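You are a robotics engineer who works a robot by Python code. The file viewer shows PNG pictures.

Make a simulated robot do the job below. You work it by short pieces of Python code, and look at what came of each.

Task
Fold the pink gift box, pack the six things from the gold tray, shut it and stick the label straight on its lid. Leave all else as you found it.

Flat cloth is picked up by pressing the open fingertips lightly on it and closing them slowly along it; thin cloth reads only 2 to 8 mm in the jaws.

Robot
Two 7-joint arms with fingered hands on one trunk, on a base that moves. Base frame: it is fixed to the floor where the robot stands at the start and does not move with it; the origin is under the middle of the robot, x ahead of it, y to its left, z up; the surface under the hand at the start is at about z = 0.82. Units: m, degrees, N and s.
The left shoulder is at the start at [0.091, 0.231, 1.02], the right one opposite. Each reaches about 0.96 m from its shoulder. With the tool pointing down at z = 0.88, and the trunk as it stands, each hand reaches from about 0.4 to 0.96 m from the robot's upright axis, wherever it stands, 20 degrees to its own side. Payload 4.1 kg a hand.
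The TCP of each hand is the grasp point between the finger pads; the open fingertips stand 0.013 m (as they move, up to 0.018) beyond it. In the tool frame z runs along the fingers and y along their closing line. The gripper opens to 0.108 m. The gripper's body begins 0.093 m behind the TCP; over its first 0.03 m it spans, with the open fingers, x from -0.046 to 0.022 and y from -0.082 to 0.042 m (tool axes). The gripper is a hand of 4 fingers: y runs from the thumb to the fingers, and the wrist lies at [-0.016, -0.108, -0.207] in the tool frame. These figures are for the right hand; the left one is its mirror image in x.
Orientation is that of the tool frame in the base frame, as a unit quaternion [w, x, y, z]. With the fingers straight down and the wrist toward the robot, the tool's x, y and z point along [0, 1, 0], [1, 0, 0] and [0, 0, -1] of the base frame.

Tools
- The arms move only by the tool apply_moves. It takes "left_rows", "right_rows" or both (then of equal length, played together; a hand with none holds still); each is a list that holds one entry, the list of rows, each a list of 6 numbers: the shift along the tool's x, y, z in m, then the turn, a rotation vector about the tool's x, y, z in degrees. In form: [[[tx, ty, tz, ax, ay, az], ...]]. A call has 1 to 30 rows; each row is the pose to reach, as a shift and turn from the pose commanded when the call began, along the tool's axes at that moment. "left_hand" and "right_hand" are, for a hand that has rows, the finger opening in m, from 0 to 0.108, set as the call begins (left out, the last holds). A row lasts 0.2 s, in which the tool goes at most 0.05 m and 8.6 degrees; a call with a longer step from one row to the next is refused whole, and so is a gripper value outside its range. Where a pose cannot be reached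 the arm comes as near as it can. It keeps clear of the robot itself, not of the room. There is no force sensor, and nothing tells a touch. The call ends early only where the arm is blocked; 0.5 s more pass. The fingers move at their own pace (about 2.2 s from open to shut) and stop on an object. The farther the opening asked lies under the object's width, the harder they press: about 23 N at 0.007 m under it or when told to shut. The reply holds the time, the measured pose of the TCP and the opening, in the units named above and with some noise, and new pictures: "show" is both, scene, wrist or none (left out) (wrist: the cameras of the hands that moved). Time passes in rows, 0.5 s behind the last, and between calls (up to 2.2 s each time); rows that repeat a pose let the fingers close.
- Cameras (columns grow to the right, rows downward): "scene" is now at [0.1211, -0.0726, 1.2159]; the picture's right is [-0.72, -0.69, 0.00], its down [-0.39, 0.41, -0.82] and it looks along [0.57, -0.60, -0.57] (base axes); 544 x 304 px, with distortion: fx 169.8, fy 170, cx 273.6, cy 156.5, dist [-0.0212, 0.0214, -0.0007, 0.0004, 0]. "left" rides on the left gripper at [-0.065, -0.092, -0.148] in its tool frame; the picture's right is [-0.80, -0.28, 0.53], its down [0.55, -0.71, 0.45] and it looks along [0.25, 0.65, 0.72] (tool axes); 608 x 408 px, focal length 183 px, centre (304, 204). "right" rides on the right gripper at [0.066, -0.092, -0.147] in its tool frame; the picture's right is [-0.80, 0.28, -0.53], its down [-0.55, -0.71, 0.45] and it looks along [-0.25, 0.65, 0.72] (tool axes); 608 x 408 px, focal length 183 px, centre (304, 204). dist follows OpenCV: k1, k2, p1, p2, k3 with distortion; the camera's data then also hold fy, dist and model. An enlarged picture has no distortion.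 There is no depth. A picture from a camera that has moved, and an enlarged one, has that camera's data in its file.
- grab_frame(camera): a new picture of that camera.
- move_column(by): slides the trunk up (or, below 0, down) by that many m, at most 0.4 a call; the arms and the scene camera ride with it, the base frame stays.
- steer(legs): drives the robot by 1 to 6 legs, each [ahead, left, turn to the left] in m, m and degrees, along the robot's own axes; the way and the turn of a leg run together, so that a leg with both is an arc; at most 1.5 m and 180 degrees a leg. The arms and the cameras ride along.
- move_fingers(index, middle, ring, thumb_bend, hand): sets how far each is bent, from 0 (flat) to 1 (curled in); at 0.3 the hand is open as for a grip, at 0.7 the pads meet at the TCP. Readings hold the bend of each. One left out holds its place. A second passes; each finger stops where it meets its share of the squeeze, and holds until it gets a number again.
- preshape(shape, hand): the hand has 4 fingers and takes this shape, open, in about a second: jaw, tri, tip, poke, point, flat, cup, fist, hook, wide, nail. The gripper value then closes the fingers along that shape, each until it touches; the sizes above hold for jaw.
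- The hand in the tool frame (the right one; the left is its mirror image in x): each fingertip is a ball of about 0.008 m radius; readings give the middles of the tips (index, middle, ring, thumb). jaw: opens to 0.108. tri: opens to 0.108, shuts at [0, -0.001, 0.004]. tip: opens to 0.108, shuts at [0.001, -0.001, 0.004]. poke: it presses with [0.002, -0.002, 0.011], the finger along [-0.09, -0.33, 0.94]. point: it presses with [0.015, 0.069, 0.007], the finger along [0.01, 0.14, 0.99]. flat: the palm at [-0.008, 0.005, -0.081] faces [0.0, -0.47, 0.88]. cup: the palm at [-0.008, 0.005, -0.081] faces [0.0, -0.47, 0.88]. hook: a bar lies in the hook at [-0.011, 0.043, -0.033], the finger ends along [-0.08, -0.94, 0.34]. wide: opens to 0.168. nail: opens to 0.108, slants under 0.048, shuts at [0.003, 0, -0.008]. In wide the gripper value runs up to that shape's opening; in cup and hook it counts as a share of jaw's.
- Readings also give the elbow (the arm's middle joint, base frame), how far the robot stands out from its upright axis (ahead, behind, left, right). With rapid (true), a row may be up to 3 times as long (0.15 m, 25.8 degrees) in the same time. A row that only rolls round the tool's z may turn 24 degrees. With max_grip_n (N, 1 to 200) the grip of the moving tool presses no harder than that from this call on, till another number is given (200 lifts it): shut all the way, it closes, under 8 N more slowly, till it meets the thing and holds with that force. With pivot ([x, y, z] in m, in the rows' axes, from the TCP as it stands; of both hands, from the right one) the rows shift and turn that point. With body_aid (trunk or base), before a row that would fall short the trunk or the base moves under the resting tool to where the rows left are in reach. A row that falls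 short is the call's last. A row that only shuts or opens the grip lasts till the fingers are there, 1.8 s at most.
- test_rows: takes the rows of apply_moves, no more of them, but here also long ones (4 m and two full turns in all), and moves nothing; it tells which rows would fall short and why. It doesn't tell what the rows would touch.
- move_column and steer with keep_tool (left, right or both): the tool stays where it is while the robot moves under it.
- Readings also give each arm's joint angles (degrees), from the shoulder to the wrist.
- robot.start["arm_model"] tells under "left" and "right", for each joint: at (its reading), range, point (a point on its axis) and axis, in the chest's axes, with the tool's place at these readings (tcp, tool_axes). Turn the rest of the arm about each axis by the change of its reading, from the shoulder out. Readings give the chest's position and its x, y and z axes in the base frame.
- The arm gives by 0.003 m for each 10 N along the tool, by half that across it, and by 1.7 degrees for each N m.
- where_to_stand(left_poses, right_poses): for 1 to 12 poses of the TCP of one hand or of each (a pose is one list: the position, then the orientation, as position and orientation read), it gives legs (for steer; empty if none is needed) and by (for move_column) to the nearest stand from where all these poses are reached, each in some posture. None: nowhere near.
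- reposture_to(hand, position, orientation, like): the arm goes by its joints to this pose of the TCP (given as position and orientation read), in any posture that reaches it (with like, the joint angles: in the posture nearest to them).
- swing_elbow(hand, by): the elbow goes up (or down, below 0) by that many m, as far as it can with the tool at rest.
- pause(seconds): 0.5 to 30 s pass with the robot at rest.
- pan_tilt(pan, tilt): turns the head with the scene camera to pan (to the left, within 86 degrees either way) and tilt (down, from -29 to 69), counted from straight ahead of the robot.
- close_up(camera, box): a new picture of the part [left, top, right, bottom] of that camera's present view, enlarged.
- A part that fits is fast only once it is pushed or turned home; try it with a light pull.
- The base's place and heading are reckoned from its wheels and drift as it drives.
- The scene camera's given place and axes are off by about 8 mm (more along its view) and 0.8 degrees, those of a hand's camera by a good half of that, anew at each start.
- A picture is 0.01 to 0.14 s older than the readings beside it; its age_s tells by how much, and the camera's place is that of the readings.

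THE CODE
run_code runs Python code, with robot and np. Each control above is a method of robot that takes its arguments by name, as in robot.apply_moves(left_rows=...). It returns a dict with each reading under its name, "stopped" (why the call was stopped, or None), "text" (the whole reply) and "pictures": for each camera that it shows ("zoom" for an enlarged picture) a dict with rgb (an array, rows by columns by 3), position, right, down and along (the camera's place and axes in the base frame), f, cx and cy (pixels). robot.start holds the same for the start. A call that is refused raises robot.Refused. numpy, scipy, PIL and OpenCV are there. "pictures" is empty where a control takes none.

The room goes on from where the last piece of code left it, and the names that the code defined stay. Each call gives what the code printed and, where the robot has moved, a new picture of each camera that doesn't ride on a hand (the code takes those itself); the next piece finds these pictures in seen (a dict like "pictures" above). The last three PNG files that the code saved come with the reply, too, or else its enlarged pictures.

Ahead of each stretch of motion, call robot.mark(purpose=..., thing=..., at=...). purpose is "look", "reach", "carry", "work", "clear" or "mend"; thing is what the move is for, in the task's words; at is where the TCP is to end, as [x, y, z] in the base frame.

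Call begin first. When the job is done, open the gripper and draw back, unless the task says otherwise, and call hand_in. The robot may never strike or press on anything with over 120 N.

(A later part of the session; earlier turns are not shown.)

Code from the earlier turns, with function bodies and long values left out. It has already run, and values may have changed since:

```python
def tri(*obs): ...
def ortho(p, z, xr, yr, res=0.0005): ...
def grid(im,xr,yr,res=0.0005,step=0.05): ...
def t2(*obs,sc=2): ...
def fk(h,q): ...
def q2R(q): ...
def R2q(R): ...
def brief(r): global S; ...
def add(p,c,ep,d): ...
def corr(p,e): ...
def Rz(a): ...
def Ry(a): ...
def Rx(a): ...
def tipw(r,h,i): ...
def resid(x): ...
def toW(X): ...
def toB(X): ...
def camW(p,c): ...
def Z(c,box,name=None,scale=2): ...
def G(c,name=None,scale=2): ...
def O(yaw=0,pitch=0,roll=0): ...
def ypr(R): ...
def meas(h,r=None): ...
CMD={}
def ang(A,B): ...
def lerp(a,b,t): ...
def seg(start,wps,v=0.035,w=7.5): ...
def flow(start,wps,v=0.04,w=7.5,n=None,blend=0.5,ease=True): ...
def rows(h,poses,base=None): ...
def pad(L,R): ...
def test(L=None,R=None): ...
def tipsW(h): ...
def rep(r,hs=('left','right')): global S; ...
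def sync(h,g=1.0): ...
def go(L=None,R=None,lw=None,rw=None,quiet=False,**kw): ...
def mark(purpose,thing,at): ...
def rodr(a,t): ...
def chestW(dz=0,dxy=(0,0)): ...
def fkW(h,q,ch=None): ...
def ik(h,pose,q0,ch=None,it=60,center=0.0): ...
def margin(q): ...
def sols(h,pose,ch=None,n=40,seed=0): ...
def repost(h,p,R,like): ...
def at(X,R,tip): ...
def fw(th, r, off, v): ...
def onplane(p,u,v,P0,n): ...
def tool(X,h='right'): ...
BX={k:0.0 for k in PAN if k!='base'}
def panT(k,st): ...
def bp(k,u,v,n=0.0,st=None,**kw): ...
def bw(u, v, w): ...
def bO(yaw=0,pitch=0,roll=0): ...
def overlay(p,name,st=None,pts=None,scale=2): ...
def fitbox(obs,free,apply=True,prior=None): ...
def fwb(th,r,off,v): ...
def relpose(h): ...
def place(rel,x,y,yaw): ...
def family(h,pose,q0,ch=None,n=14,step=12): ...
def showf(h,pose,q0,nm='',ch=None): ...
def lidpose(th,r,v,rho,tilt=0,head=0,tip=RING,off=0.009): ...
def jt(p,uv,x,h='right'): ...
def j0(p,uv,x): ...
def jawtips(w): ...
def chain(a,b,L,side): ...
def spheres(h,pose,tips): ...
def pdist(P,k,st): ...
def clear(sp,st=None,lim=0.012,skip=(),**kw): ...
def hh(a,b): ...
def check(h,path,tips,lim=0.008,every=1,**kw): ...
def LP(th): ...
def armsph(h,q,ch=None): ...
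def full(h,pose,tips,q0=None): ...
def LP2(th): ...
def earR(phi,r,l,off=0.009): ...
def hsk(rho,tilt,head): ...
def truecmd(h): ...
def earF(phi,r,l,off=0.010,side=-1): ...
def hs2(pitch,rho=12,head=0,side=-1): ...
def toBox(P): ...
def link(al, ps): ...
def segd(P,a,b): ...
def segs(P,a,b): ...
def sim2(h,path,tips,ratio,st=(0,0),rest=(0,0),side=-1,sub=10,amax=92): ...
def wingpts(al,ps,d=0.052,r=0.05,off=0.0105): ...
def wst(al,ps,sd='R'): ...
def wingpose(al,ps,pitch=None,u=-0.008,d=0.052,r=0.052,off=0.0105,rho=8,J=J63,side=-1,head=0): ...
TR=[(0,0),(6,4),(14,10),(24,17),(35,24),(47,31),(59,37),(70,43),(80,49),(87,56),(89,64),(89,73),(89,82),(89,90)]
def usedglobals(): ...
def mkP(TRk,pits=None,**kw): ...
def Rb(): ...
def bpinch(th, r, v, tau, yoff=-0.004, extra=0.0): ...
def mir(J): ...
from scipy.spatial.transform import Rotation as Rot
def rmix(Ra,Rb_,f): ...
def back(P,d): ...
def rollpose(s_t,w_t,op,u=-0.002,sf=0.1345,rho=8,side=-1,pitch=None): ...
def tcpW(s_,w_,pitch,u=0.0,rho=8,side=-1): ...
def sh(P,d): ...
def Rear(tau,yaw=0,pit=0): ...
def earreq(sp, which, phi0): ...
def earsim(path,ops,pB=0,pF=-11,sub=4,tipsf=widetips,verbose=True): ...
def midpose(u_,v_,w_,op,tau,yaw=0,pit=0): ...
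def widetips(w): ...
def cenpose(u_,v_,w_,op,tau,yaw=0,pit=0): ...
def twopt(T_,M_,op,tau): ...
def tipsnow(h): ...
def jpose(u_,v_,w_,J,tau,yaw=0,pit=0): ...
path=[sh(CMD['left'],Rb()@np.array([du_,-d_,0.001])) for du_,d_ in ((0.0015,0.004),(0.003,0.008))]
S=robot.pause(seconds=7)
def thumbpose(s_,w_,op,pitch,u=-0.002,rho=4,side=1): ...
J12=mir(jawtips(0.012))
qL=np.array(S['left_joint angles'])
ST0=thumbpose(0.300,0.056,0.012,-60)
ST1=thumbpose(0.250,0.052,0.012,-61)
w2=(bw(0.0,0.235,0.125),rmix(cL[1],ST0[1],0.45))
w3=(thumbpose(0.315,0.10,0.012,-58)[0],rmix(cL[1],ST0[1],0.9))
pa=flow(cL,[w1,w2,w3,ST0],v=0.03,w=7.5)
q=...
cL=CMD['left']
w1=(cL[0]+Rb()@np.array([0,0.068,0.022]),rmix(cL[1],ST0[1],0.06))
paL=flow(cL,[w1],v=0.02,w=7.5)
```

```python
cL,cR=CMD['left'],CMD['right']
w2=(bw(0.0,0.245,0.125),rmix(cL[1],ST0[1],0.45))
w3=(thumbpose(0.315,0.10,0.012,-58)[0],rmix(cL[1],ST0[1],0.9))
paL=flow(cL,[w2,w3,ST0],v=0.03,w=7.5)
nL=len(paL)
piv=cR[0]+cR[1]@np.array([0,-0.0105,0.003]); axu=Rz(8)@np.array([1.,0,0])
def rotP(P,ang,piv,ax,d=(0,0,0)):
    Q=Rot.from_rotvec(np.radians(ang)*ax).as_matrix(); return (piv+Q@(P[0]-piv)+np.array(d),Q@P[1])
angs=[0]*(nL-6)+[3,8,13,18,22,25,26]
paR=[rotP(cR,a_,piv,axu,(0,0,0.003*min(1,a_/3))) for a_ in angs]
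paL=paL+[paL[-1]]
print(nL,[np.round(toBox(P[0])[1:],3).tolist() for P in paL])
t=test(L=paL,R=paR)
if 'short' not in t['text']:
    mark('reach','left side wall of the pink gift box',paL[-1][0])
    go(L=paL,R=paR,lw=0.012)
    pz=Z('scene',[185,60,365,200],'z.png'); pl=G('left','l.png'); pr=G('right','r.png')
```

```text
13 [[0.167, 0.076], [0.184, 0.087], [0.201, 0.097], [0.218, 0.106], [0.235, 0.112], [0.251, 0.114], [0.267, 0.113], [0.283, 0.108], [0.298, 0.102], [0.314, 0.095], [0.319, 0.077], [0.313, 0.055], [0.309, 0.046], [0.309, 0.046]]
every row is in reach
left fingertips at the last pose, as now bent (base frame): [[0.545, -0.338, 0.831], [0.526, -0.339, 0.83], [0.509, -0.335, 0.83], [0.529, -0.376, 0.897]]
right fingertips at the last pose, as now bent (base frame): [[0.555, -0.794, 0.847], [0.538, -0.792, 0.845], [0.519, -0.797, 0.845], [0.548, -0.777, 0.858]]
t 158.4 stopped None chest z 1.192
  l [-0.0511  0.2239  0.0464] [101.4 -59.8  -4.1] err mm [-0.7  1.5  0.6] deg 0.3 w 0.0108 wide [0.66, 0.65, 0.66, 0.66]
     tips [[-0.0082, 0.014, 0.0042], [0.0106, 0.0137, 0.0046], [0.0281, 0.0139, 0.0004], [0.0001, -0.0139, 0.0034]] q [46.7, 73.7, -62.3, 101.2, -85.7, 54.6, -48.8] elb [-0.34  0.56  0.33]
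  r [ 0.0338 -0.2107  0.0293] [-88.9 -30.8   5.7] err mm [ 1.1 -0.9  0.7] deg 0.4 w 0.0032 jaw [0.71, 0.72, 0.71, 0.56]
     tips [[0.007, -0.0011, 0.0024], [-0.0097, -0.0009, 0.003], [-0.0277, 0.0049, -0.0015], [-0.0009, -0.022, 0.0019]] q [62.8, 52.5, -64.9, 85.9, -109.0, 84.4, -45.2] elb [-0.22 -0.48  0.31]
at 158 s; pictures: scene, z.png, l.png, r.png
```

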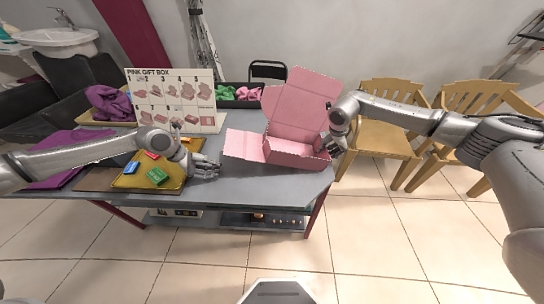

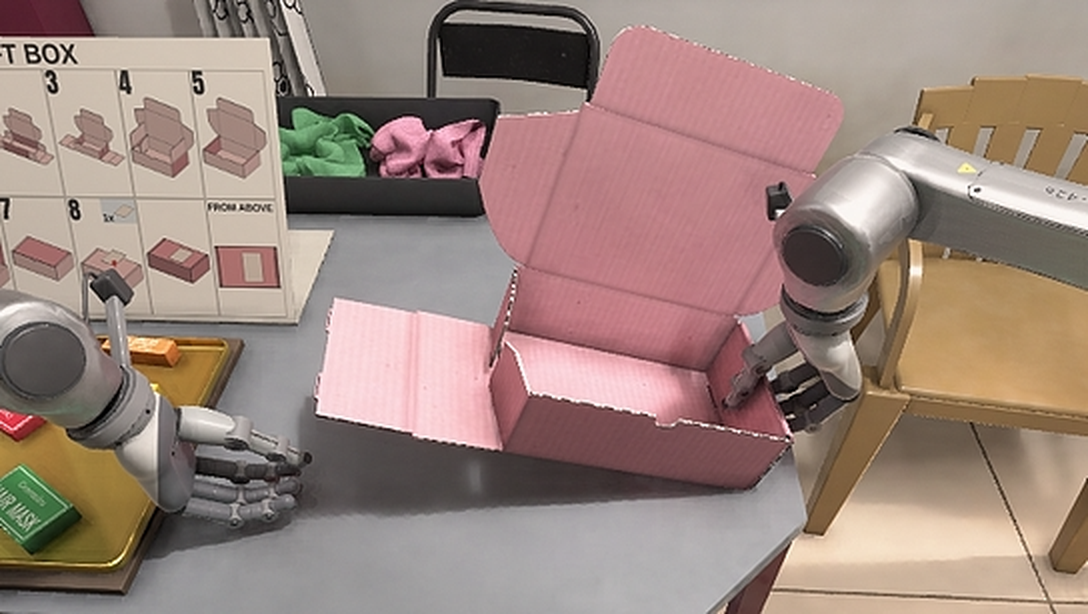

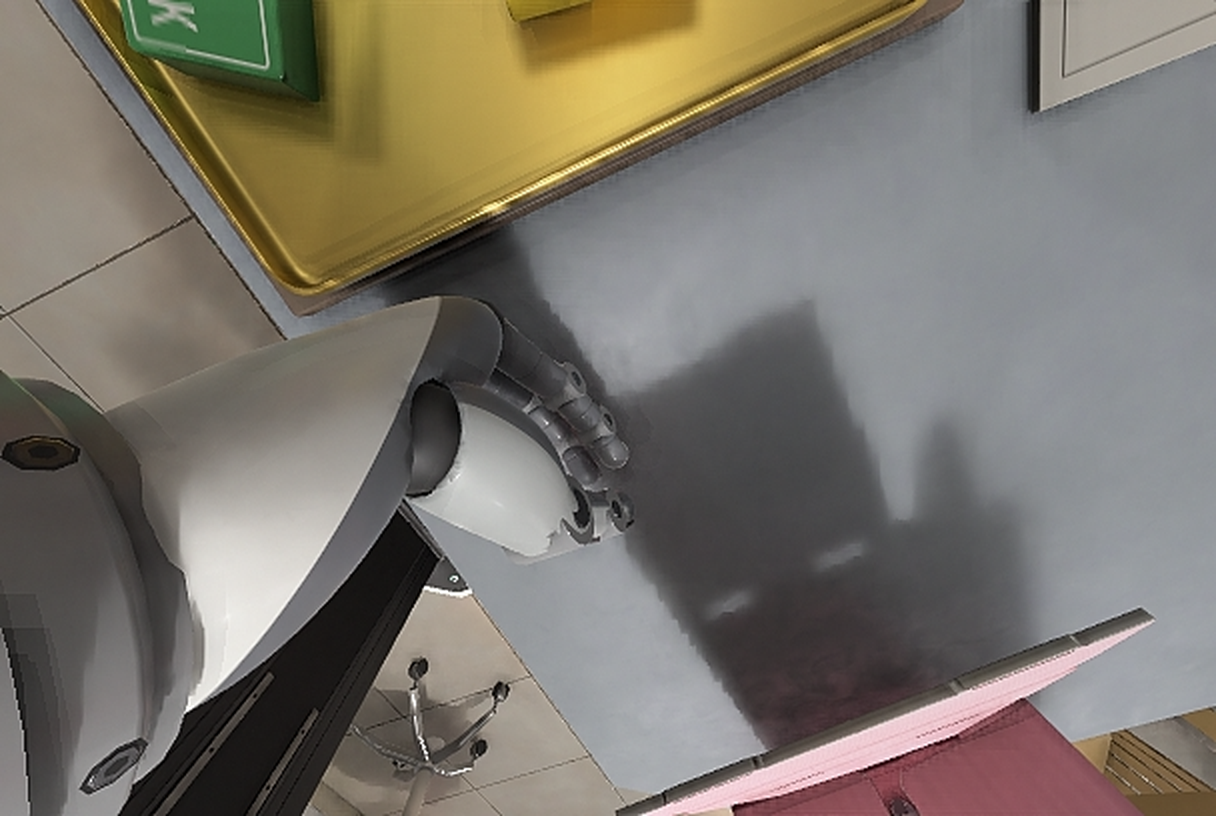

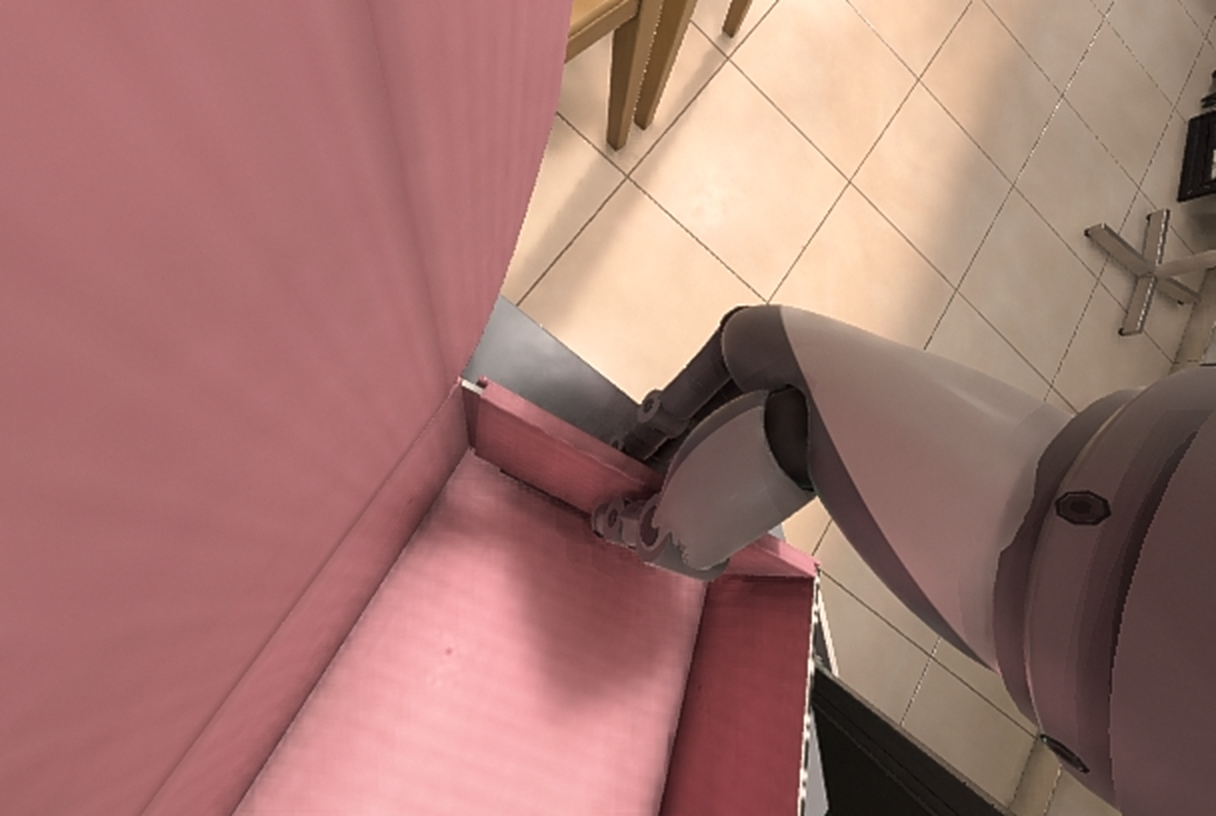

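```python
BX.update(rx=20,z=0.045,yaw=4,x=0.025,y=-0.08,eBL=81,eFL=81)
obs=[(pz,'iL',-0.0736,0.2755,315,415),(pz,'iL',0.0736,0.2755,335,298),(pz,'F',-0.1525,0.121,529,394),(pz,'F',-0.1525,-0.121,793,440),(pz,'lid',0.308,0.113,586,103),(pz,'B',0.153,0.121,516,267),(pz,'base',-0.0795,0.124,501,451),(pz,'base',-0.0795,-0.124,754,489),(pz,'eFL',-0.135,0.196,504,342),(pz,'sL',-0.0805,0.198,414,435),(pz,'sL',0.0805,0.198,417,312),
 (pl,'iL',0.0736,0.2755,1153,619),(pr,'sR',0.0805,-0.198,485,378),(pr,'B',0.153,-0.121,461,379),(pr,'F',-0.1525,-0.121,817,577),(pr,'sR',-0.0805,-0.198,819,567),(pr,'base',-0.0795,-0.118,706,584)]
r_fit=fitbox(obs,['F','B','eFL','sL','x','y','z','yaw','rx','ry'],apply=True)
overlay(pz,'z.png')
print(bp('iL',0,0.2755),bp('base',0,-0.124),bp('base',0.0795,-0.124),bp('base',-0.0795,-0.124))
```

```text
{'F': np.float64(89.7), 'B': np.float64(86.4), 'eFL': np.float64(81.0), 'sL': np.float64(0.2), 'x': np.float64(0.0195), 'y': np.float64(-0.0776), 'z': np.float64(0.0474), 'yaw': np.float64(4.6), 'rx': np.float64(20.3), 'ry': np.float64(0.6)} res mm [0.5 0.7 1.4 2.  1.3 1.1 2.2 3.9 0.1 2.6 0.8 0.6 3.6 1.  1.8 1.7 5.2]
[-0.0003  0.1799  0.1432] [ 0.0285 -0.1936  0.0044] [ 0.1077 -0.1872  0.0036] [-0.0508 -0.2     0.0052]
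at 158 s; pictures: z.png
```

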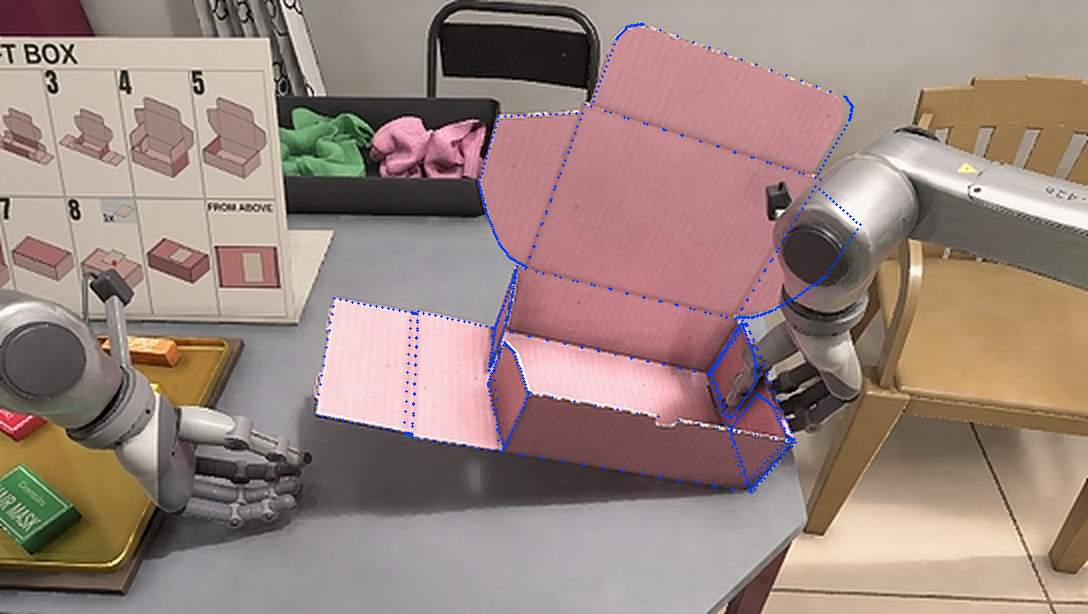

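```python
BXt=dict(BX)
BX.update(rx=0,ry=0,z=0.002,x=0.0205,y=-0.0795,yaw=4.6,sL=0)
ST1=thumbpose(0.238,0.058,0.012,-67)
cL=CMD['left']; cRt=CMD['right']
paL=flow(cL,[ST1],v=0.022,w=6); print(len(paL))
sp,q,err=full('left',ST1,J12,np.array(S['left_joint angles'])); print(np.round(q),clear(sp,lim=0.02,skip=('sL','tL','iL')))
angs=[26,25,22,18,14,10,7,6]
paR=[rotP(cR,a_,piv,axu,(0,0,0.003)) for a_ in angs]
paL,paR=pad(paL,paR)
t=test(L=paL,R=paR)
if 'short' not in t['text']:
    mark('reach','left side wall of the pink gift box',paL[-1][0])
    go(L=paL,R=paR)
    pz=Z('scene',[185,60,365,200],'z.png'); pl=G('left','l.png'); pr=G('right','r.png')
```

```text
5
[ 49.  63. -61.  89. -79.  57. -62.] table~m5 17
every row is in reach
left fingertips at the last pose, as now bent (base frame): [[0.583, -0.417, 0.853], [0.565, -0.416, 0.851], [0.548, -0.41, 0.852], [0.573, -0.426, 0.878]]
right fingertips at the last pose, as now bent (base frame): [[0.555, -0.795, 0.85], [0.538, -0.793, 0.848], [0.519, -0.798, 0.849], [0.548, -0.774, 0.854]]
t 160.5 stopped None chest z 1.1925
  l [0.0003 0.1667 0.0466] [ 94.6 -67.   -3.8] err mm [ 0.9  1.1 -0.2] deg 0.2 w 0.0108 wide [0.66, 0.65, 0.66, 0.66]
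     tips [[-0.0082, 0.014, 0.0042], [0.0106, 0.0137, 0.0046], [0.0281, 0.0139, 0.0004], [0.0001, -0.0139, 0.0034]] q [49.2, 62.8, -61.5, 88.9, -78.4, 56.3, -62.1] elb [-0.3   0.52  0.29]
  r [ 0.0355 -0.2101  0.0323] [-86.5 -11.2   7.4] err mm [ 2.8  0.  -0.1] deg 0.3 w 0.0015 jaw [0.71, 0.72, 0.71, 0.57]
     tips [[0.0094, -0.0006, 0.0028], [-0.0098, 0.0002, 0.0041], [-0.0277, 0.0049, -0.0015], [-0.0014, -0.0197, 0.0015]] q [70.7, 45.8, -73.3, 86.6, -119.1, 97.7, -37.0] elb [-0.18 -0.43  0.33]
at 160 s; pictures: scene, z.png, l.png, r.png
```

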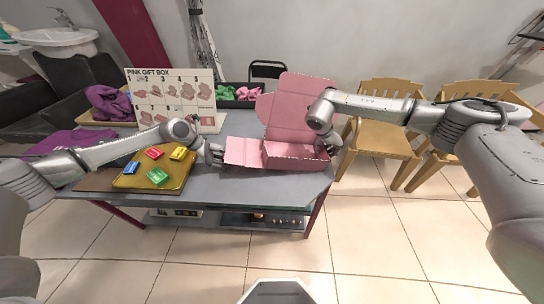

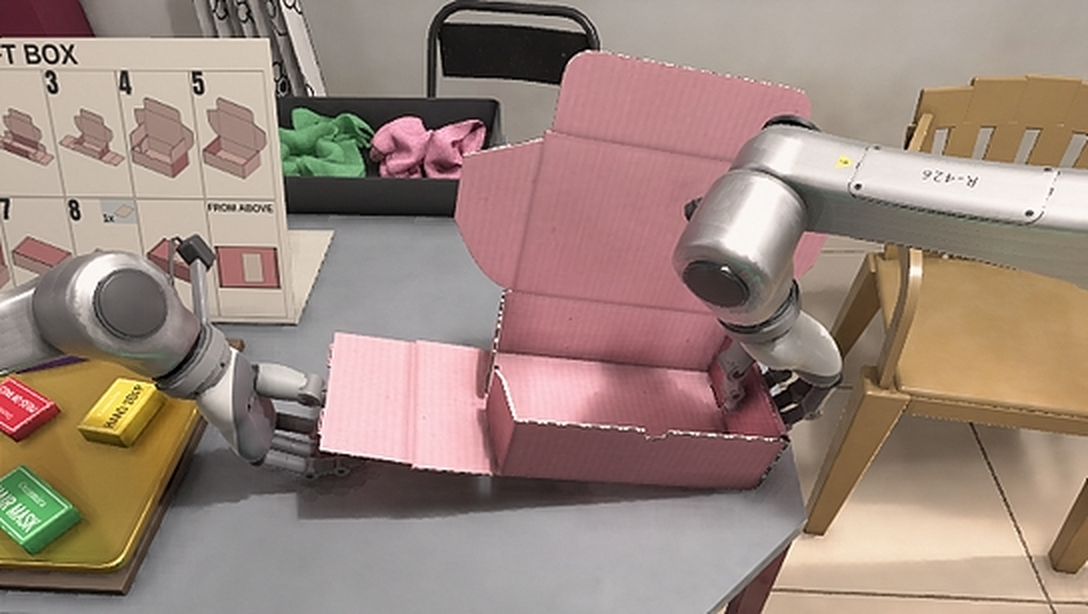

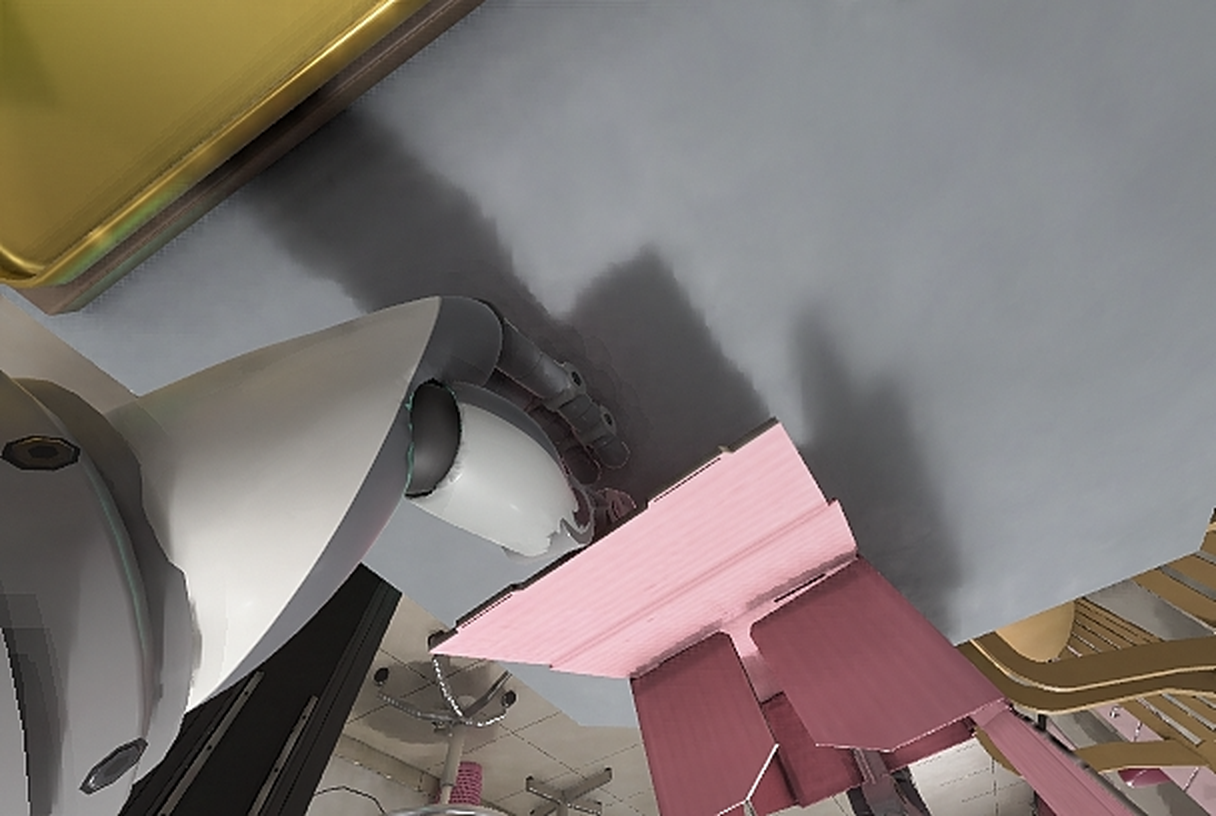

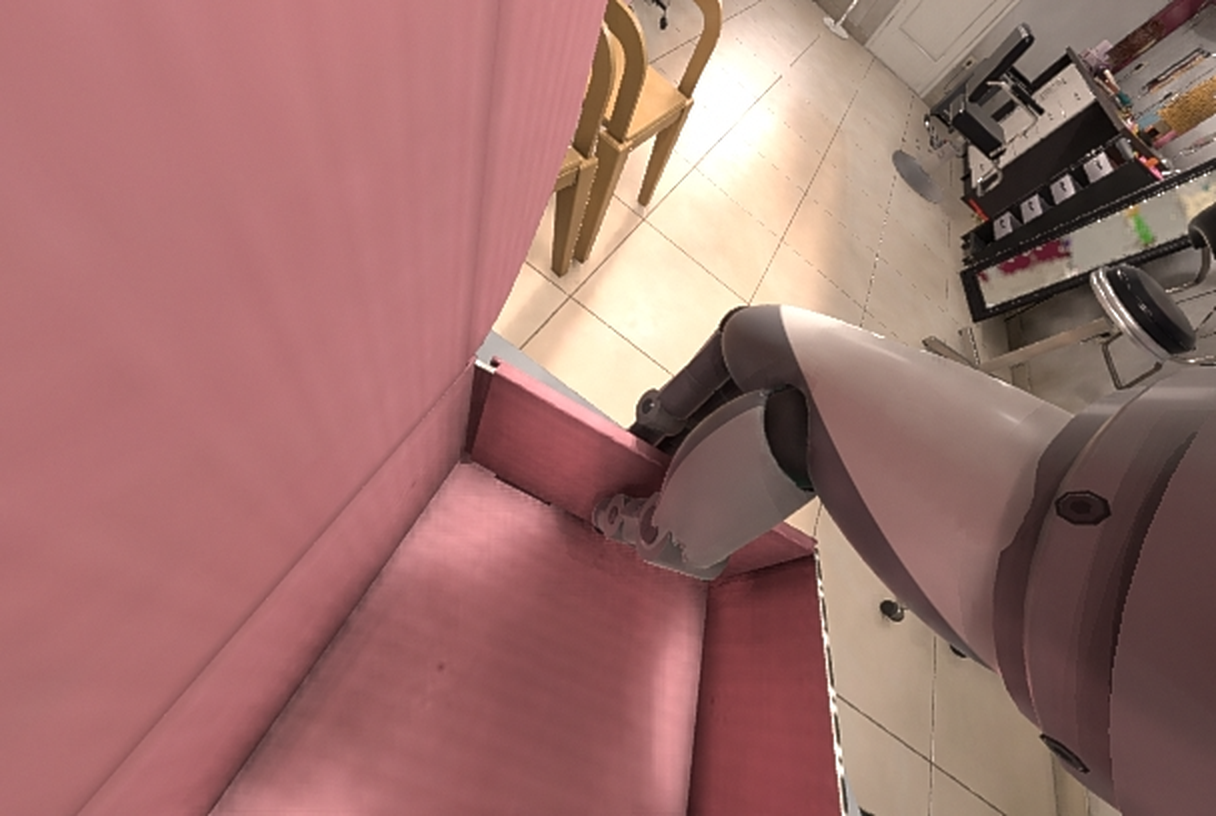

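```python
cR=CMD['right']
paR=[(cR[0]-cR[1][:,1]*d_-cR[1][:,2]*e_,cR[1]) for d_,e_ in ((0.004,0.0),(0.008,0.002),(0.009,0.006))]
mark('clear','right side wall of the pink gift box',paR[-1][0])
go(R=paR,rw=0.04)
pz=Z('scene',[185,60,365,200],'z.png'); pr=G('right','r.png'); z1=Z('right',[215,170,315,270],'z1.png')
```

```text
t 161.6 stopped None chest z 1.1925
  l [0.0002 0.1669 0.0465] [ 94.7 -67.   -3.8] err mm [ 0.7  1.3 -0.3] deg 0.2 w 0.0112 wide [0.66, 0.65, 0.66, 0.66]
     tips [[-0.0082, 0.014, 0.0042], [0.0106, 0.0137, 0.0046], [0.0281, 0.0139, 0.0004], [0.0001, -0.0139, 0.0034]] q [49.2, 62.8, -61.5, 88.9, -78.3, 56.3, -62.2] elb [-0.3   0.52  0.29]
  r [ 0.0324 -0.2019  0.0388] [-86.4 -11.2   7.4] err mm [ 1.2  0.6 -1.1] deg 0.2 w 0.0235 jaw [0.67, 0.67, 0.64, 0.55]
     tips [[0.0092, 0.0127, 0.0032], [-0.0102, 0.0133, 0.0033], [-0.0279, 0.017, 0.0008], [-0.0013, -0.0301, 0.0023]] q [71.3, 45.2, -73.1, 87.1, -118.6, 98.7, -36.3] elb [-0.18 -0.42  0.33]
at 162 s; pictures: scene, z.png, r.png, z1.png
```

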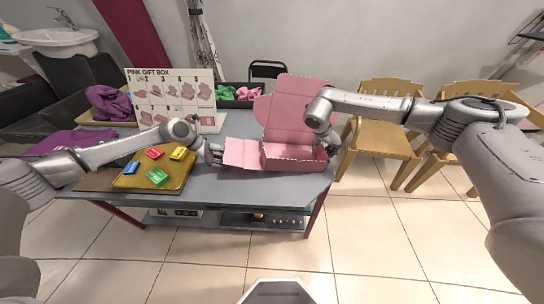

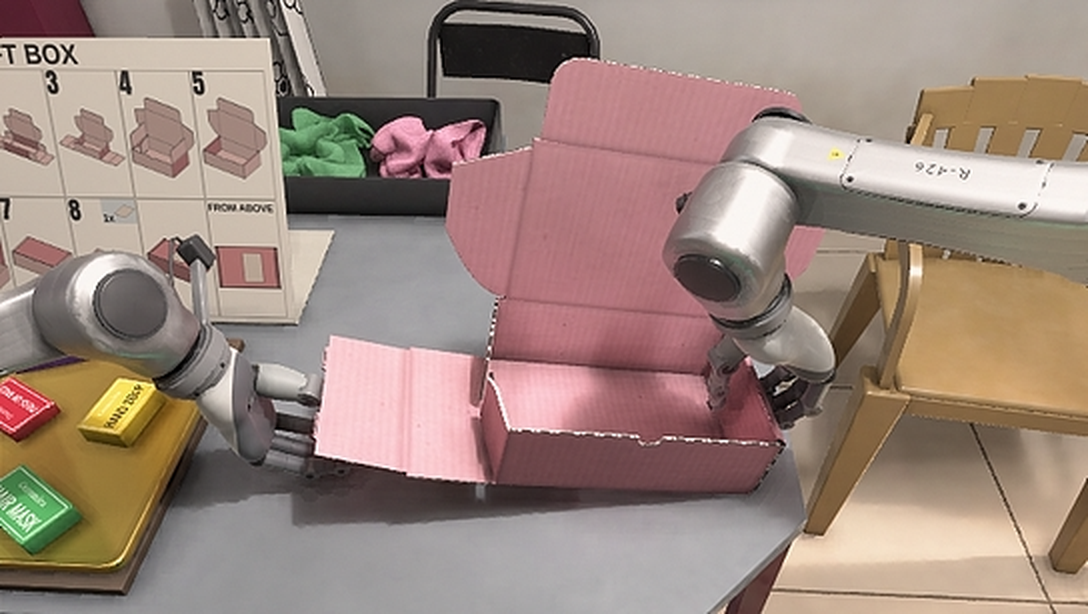

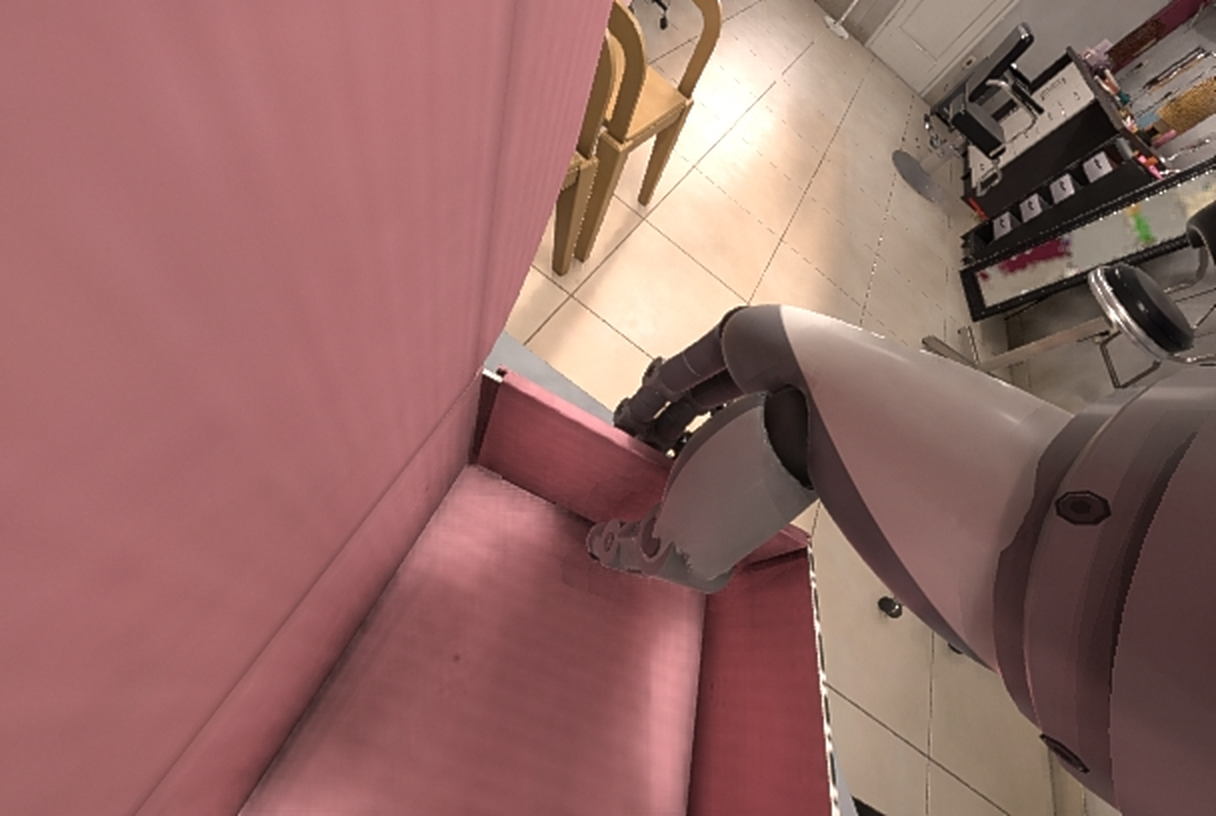

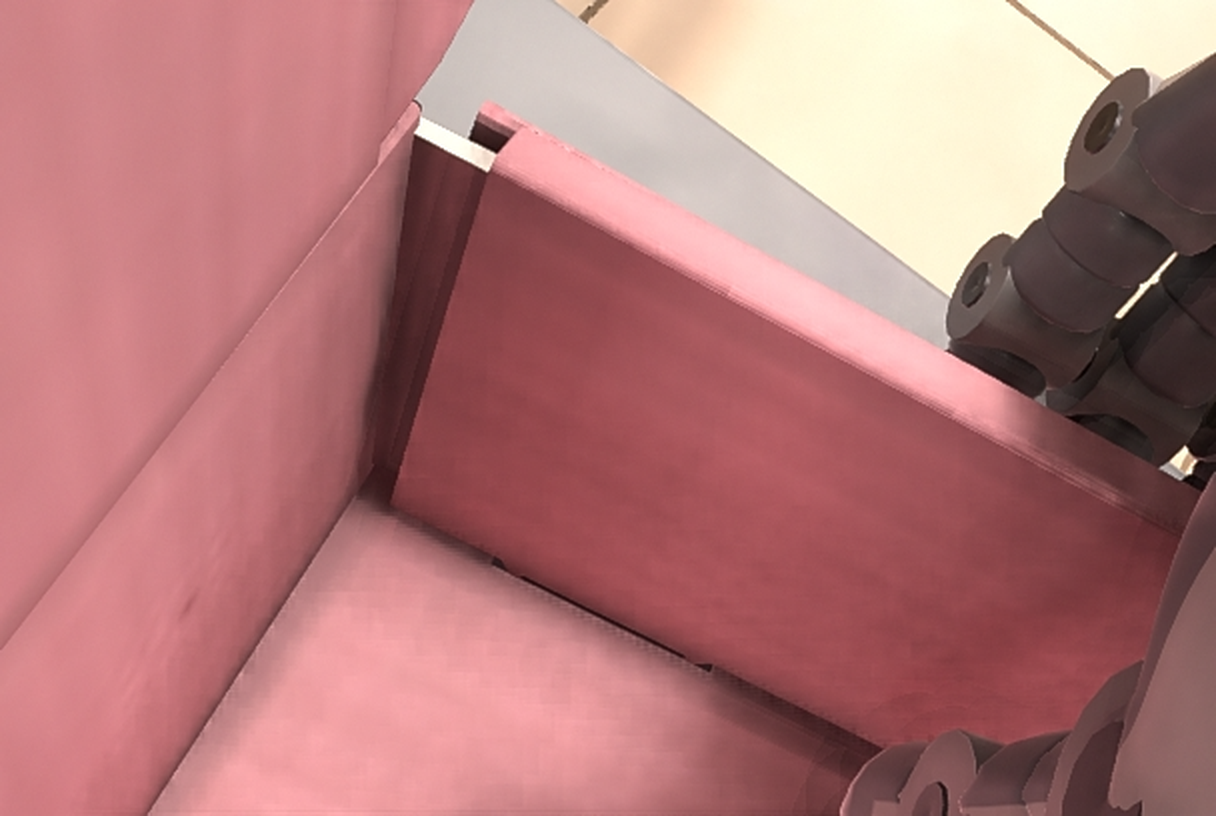

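```python
pl=G('left','l.png')
BX.update(rx=9,z=0.02,sL=8)
obs=[(pz,'iL',-0.0736,0.2755,314,455),(pz,'iL',0.0736,0.2755,330,336),(pz,'F',-0.1525,0.121,508,429),(pz,'F',-0.1525,-0.121,784,444),(pz,'lid',0.308,0.113,534,138),(pz,'B',0.153,0.121,496,297),(pz,'base',-0.0795,0.124,495,484),(pz,'base',-0.0795,-0.124,753,491),(pz,'eFL',-0.135,0.196,490,374),(pz,'sL',-0.0805,0.198,407,475),(pz,'sL',0.0805,0.198,411,348),
 (pr,'sR',0.0805,-0.198,501,369),(pr,'B',0.153,-0.121,483,369),(pr,'sR',-0.0805,-0.198,808,536),(pr,'base',-0.0795,-0.118,706,593)]
r_fit=fitbox(obs,['F','B','eFL','sL','x','y','z','yaw','rx'],apply=True)
print(bp('iL',0,0.2755),bp('base',0,-0.124))
BXt=dict(BX)
cr_=bp('base',0,-0.124)
BX.update(rx=0,z=0.002,x=cr_[0]-0.124*np.sin(np.radians(BX['yaw'])),y=cr_[1]+0.124*np.cos(np.radians(BX['yaw'])),sL=30,tL=3,iL=3); print(BX['x'],BX['y'])
qR=np.array(S['right_joint angles']); J40=jawtips(0.04)
for yw_,rl_ in ((10,0),(20,0),(20,10),(20,-10),(30,0)):
    P=(bw(0,-0.045,0.0145),bO(yw_,0,rl_))
    sp,q,err=full('right',P,J40,np.array([43,64,-46,114,-132,70,-129.]))
    print(yw_,rl_,np.round(q),round(err,4),clear(sp,lim=0.02),[np.round(toBox(s_[1]),3).tolist() for s_ in sp if s_[0] in('cam',)],np.round(toBox(P[0]+P[1]@np.array([-0.016,-0.108,-0.207])),3))
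```

```text
{'F': np.float64(89.5), 'B': np.float64(85.8), 'eFL': np.float64(83.6), 'sL': np.float64(6.6), 'x': np.float64(0.0141), 'y': np.float64(-0.0723), 'z': np.float64(0.0303), 'yaw': np.float64(5.5), 'rx': np.float64(12.4)} res mm [2.2 1.6 0.3 2.  0.7 1.3 3.8 4.4 2.9 1.3 2.9 2.8 2.  1.2 8.6]
[-0.0111  0.1908  0.1064] [ 0.0256 -0.1928  0.0037]
0.013782875037916238 -0.06940618020006742
10 0 [  50.   45.  -52.  102. -139.   70. -133.] 0.0 base~i8(in)0 table~i8 2 [[-0.11, 0.007, 0.169]] [-0.104 -0.08   0.221]
20 0 [  51.   47.  -53.  100. -132.   63. -145.] 0.0 base~i8(in)0 table~i8 2 [[-0.117, -0.013, 0.17]] [-0.096 -0.097  0.222]
20 10 [  48.   48.  -51.   95. -121.   54. -150.] 0.0 base~m8(in)-1 table~m8 1 [[-0.107, -0.039, 0.179]] [-0.084 -0.131  0.216]
20 -10 [  53.   44.  -56.  103. -141.   71. -142.] 0.0 base~i8(in)-1 table~i8 1 [[-0.126, 0.011, 0.155]] [-0.108 -0.063  0.221]
30 0 [  51.   48.  -54.   97. -123.   56. -159.] 0.0 base~i8(in)0 table~i8 2 [[-0.121, -0.034, 0.17]] [-0.086 -0.113  0.222]
at 162 s; pictures: l.png
```

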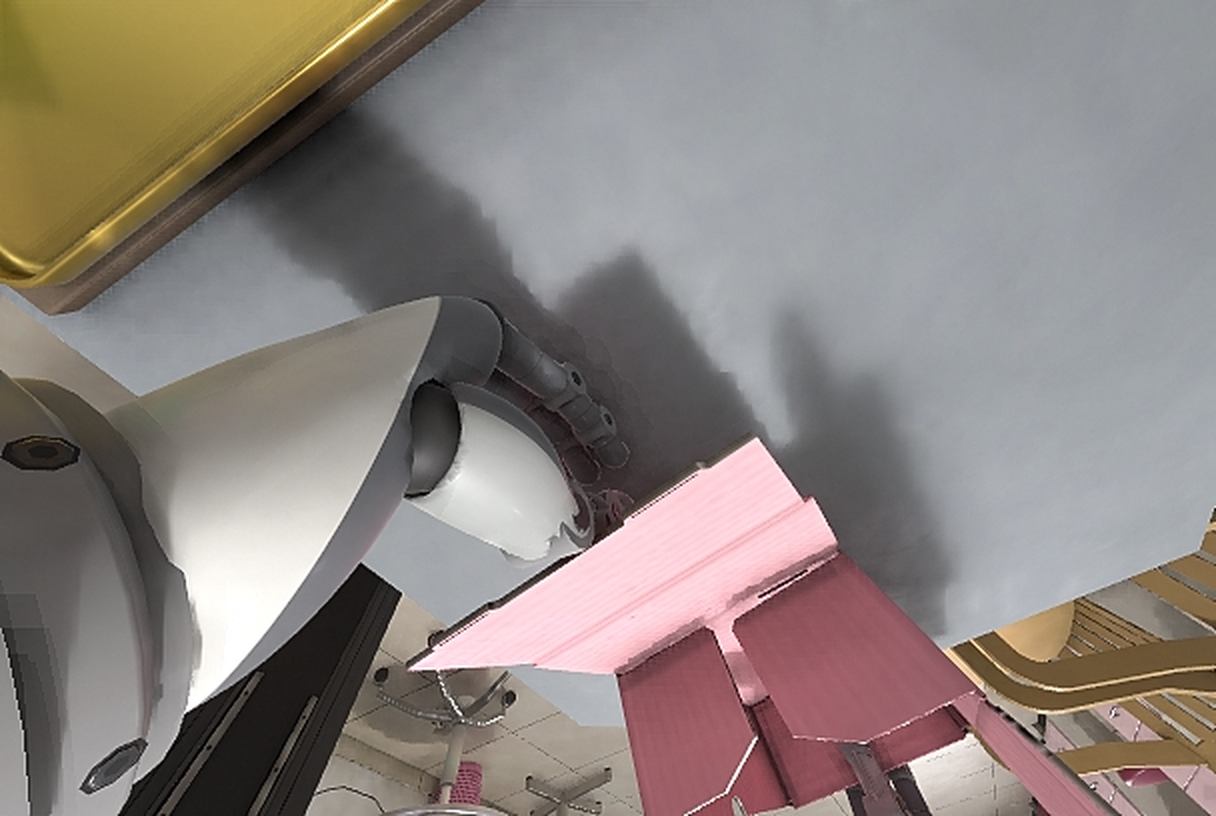

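```python
cR=CMD['right']
PR=(bw(-0.002,-0.045,0.0095),bO(12,0,3))
w1=(back(cR,0.062)[0],cR[1])
w2=(bw(-0.005,-0.095,0.122),rmix(cR[1],PR[1],0.4))
w3=(bw(-0.004,-0.05,0.075),rmix(cR[1],PR[1],0.9))
w4=(bw(-0.002,-0.045,0.034),PR[1])
paR=flow(cR,[w1,w2,w3,w4],v=0.025,w=8.2)+[(bw(-0.002,-0.045,w_),PR[1]) for w_ in (0.024,0.016,0.0115,0.0095)]
print(len(paR))
sv=dict(BX); BX.update(BXt)
q=qR.copy()
for i,P in enumerate(paR):
    sp,q,err=full('right',P,J40,q); print(i,np.round(P[0],3),np.round(q),round(err,4),clear(sp,lim=0.012))
BX.update(sv)
t=test(R=paR)
```

```text
21
0 [ 0.03  -0.205  0.052] [  72.   46.  -73.   87. -118.  100.  -37.] 0.0002 iR~t3(out)9
1 [ 0.027 -0.21   0.075] [  74.   47.  -72.   89. -116.  101.  -37.] 0.0 tR~t3(in)12 iR~t3(out)10
2 [ 0.024 -0.209  0.098] [  75.   49.  -71.   92. -116.  102.  -40.] 0.0 
3 [ 0.022 -0.201  0.106] [  77.   50.  -72.   94. -117.  100.  -45.] 0.0 
4 [ 0.021 -0.191  0.11 ] [  77.   50.  -73.   97. -118.   98.  -50.] 0.0 
5 [ 0.02  -0.182  0.114] [  78.   51.  -73.   99. -120.   96.  -55.] 0.0 
6 [ 0.019 -0.173  0.115] [  79.   51.  -74.  101. -121.   93.  -60.] 0.0 
7 [ 0.018 -0.165  0.114] [  79.   52.  -74.  103. -123.   90.  -66.] 0.0 
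8 [ 0.017 -0.157  0.111] [  79.   52.  -75.  104. -124.   86.  -71.] 0.0 
9 [ 0.017 -0.15   0.107] [  78.   53.  -76.  105. -125.   82.  -77.] 0.0 
10 [ 0.016 -0.143  0.1  ] [  78.   53.  -76.  106. -126.   77.  -83.] 0.0 
11 [ 0.016 -0.137  0.093] [  78.   53.  -77.  106. -127.   73.  -89.] 0.0 
12 [ 0.015 -0.13   0.086] [  77.   54.  -78.  106. -127.   68.  -96.] 0.0 
13 [ 0.015 -0.123  0.078] [  77.   54.  -79.  106. -127.   63. -103.] 0.0 
14 [ 0.015 -0.118  0.061] [  76.   54.  -81.  104. -127.   57. -110.] 0.0 
15 [ 0.016 -0.115  0.042] [  74.   53.  -82.  103. -128.   53. -115.] 0.0 base~i8(in)6
16 [ 0.016 -0.114  0.034] [  74.   53.  -83.  102. -128.   51. -117.] 0.0002 base~i8(in)-2
17 [ 0.016 -0.114  0.024] [  73.   52.  -83.  101. -129.   50. -116.] 0.0001 base~m8(out)-9 table~m8 11
18 [ 0.016 -0.114  0.016] [  73.   52.  -83.  101. -130.   50. -116.] 0.0001 base~i7(out)-9 table~m8 3
19 [ 0.016 -0.114  0.012] [  72.   52.  -83.  100. -130.   50. -116.] 0.0 base~m7(out)-8 table~m8 -1
20 [ 0.016 -0.114  0.01 ] [  72.   52.  -83.  100. -130.   50. -116.] 0.0 base~t2(in)-8 table~m8 -3
every row is in reach
right fingertips at the last pose, as now bent (base frame): [[0.569, -0.686, 0.826], [0.57, -0.705, 0.824], [0.573, -0.723, 0.828], [0.512, -0.706, 0.826]]
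at 162 s; pictures: scene
```

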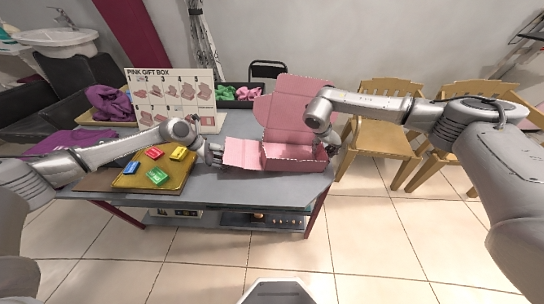

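```python
mark('reach','floor of the pink gift box (to hold it down)',paR[-1][0])
go(R=paR)
pz=Z('scene',[185,60,365,200],'z.png'); pl=G('left','l.png'); pr=G('right','r.png')
```

```text
t 166.5 stopped None chest z 1.193
  l [-0.0009  0.1669  0.0459] [ 94.7 -67.   -3.8] err mm [-0.4  1.2 -0.9] deg 0.2 w 0.0115 wide [0.66, 0.65, 0.66, 0.66]
     tips [[-0.0082, 0.014, 0.0042], [0.0106, 0.0137, 0.0046], [0.0281, 0.0139, 0.0004], [0.0001, -0.0139, 0.0034]] q [49.2, 62.7, -61.6, 88.6, -78.3, 56.4, -62.3] elb [-0.3   0.52  0.28]
  r [ 0.0177 -0.1141  0.0154] [17.4  0.   2.9] err mm [1.7 0.3 5.9] deg 0.1 w 0.0411 jaw [0.55, 0.57, 0.55, 0.55]
     tips [[0.0071, 0.0281, 0.0039], [-0.0099, 0.0267, 0.0024], [-0.0278, 0.0273, 0.0013], [-0.0013, -0.0297, 0.0028]] q [72.6, 51.6, -83.1, 99.6, -129.4, 49.2, -116.8] elb [-0.2  -0.46  0.35]
at 166 s; pictures: scene, z.png, l.png, r.png
```

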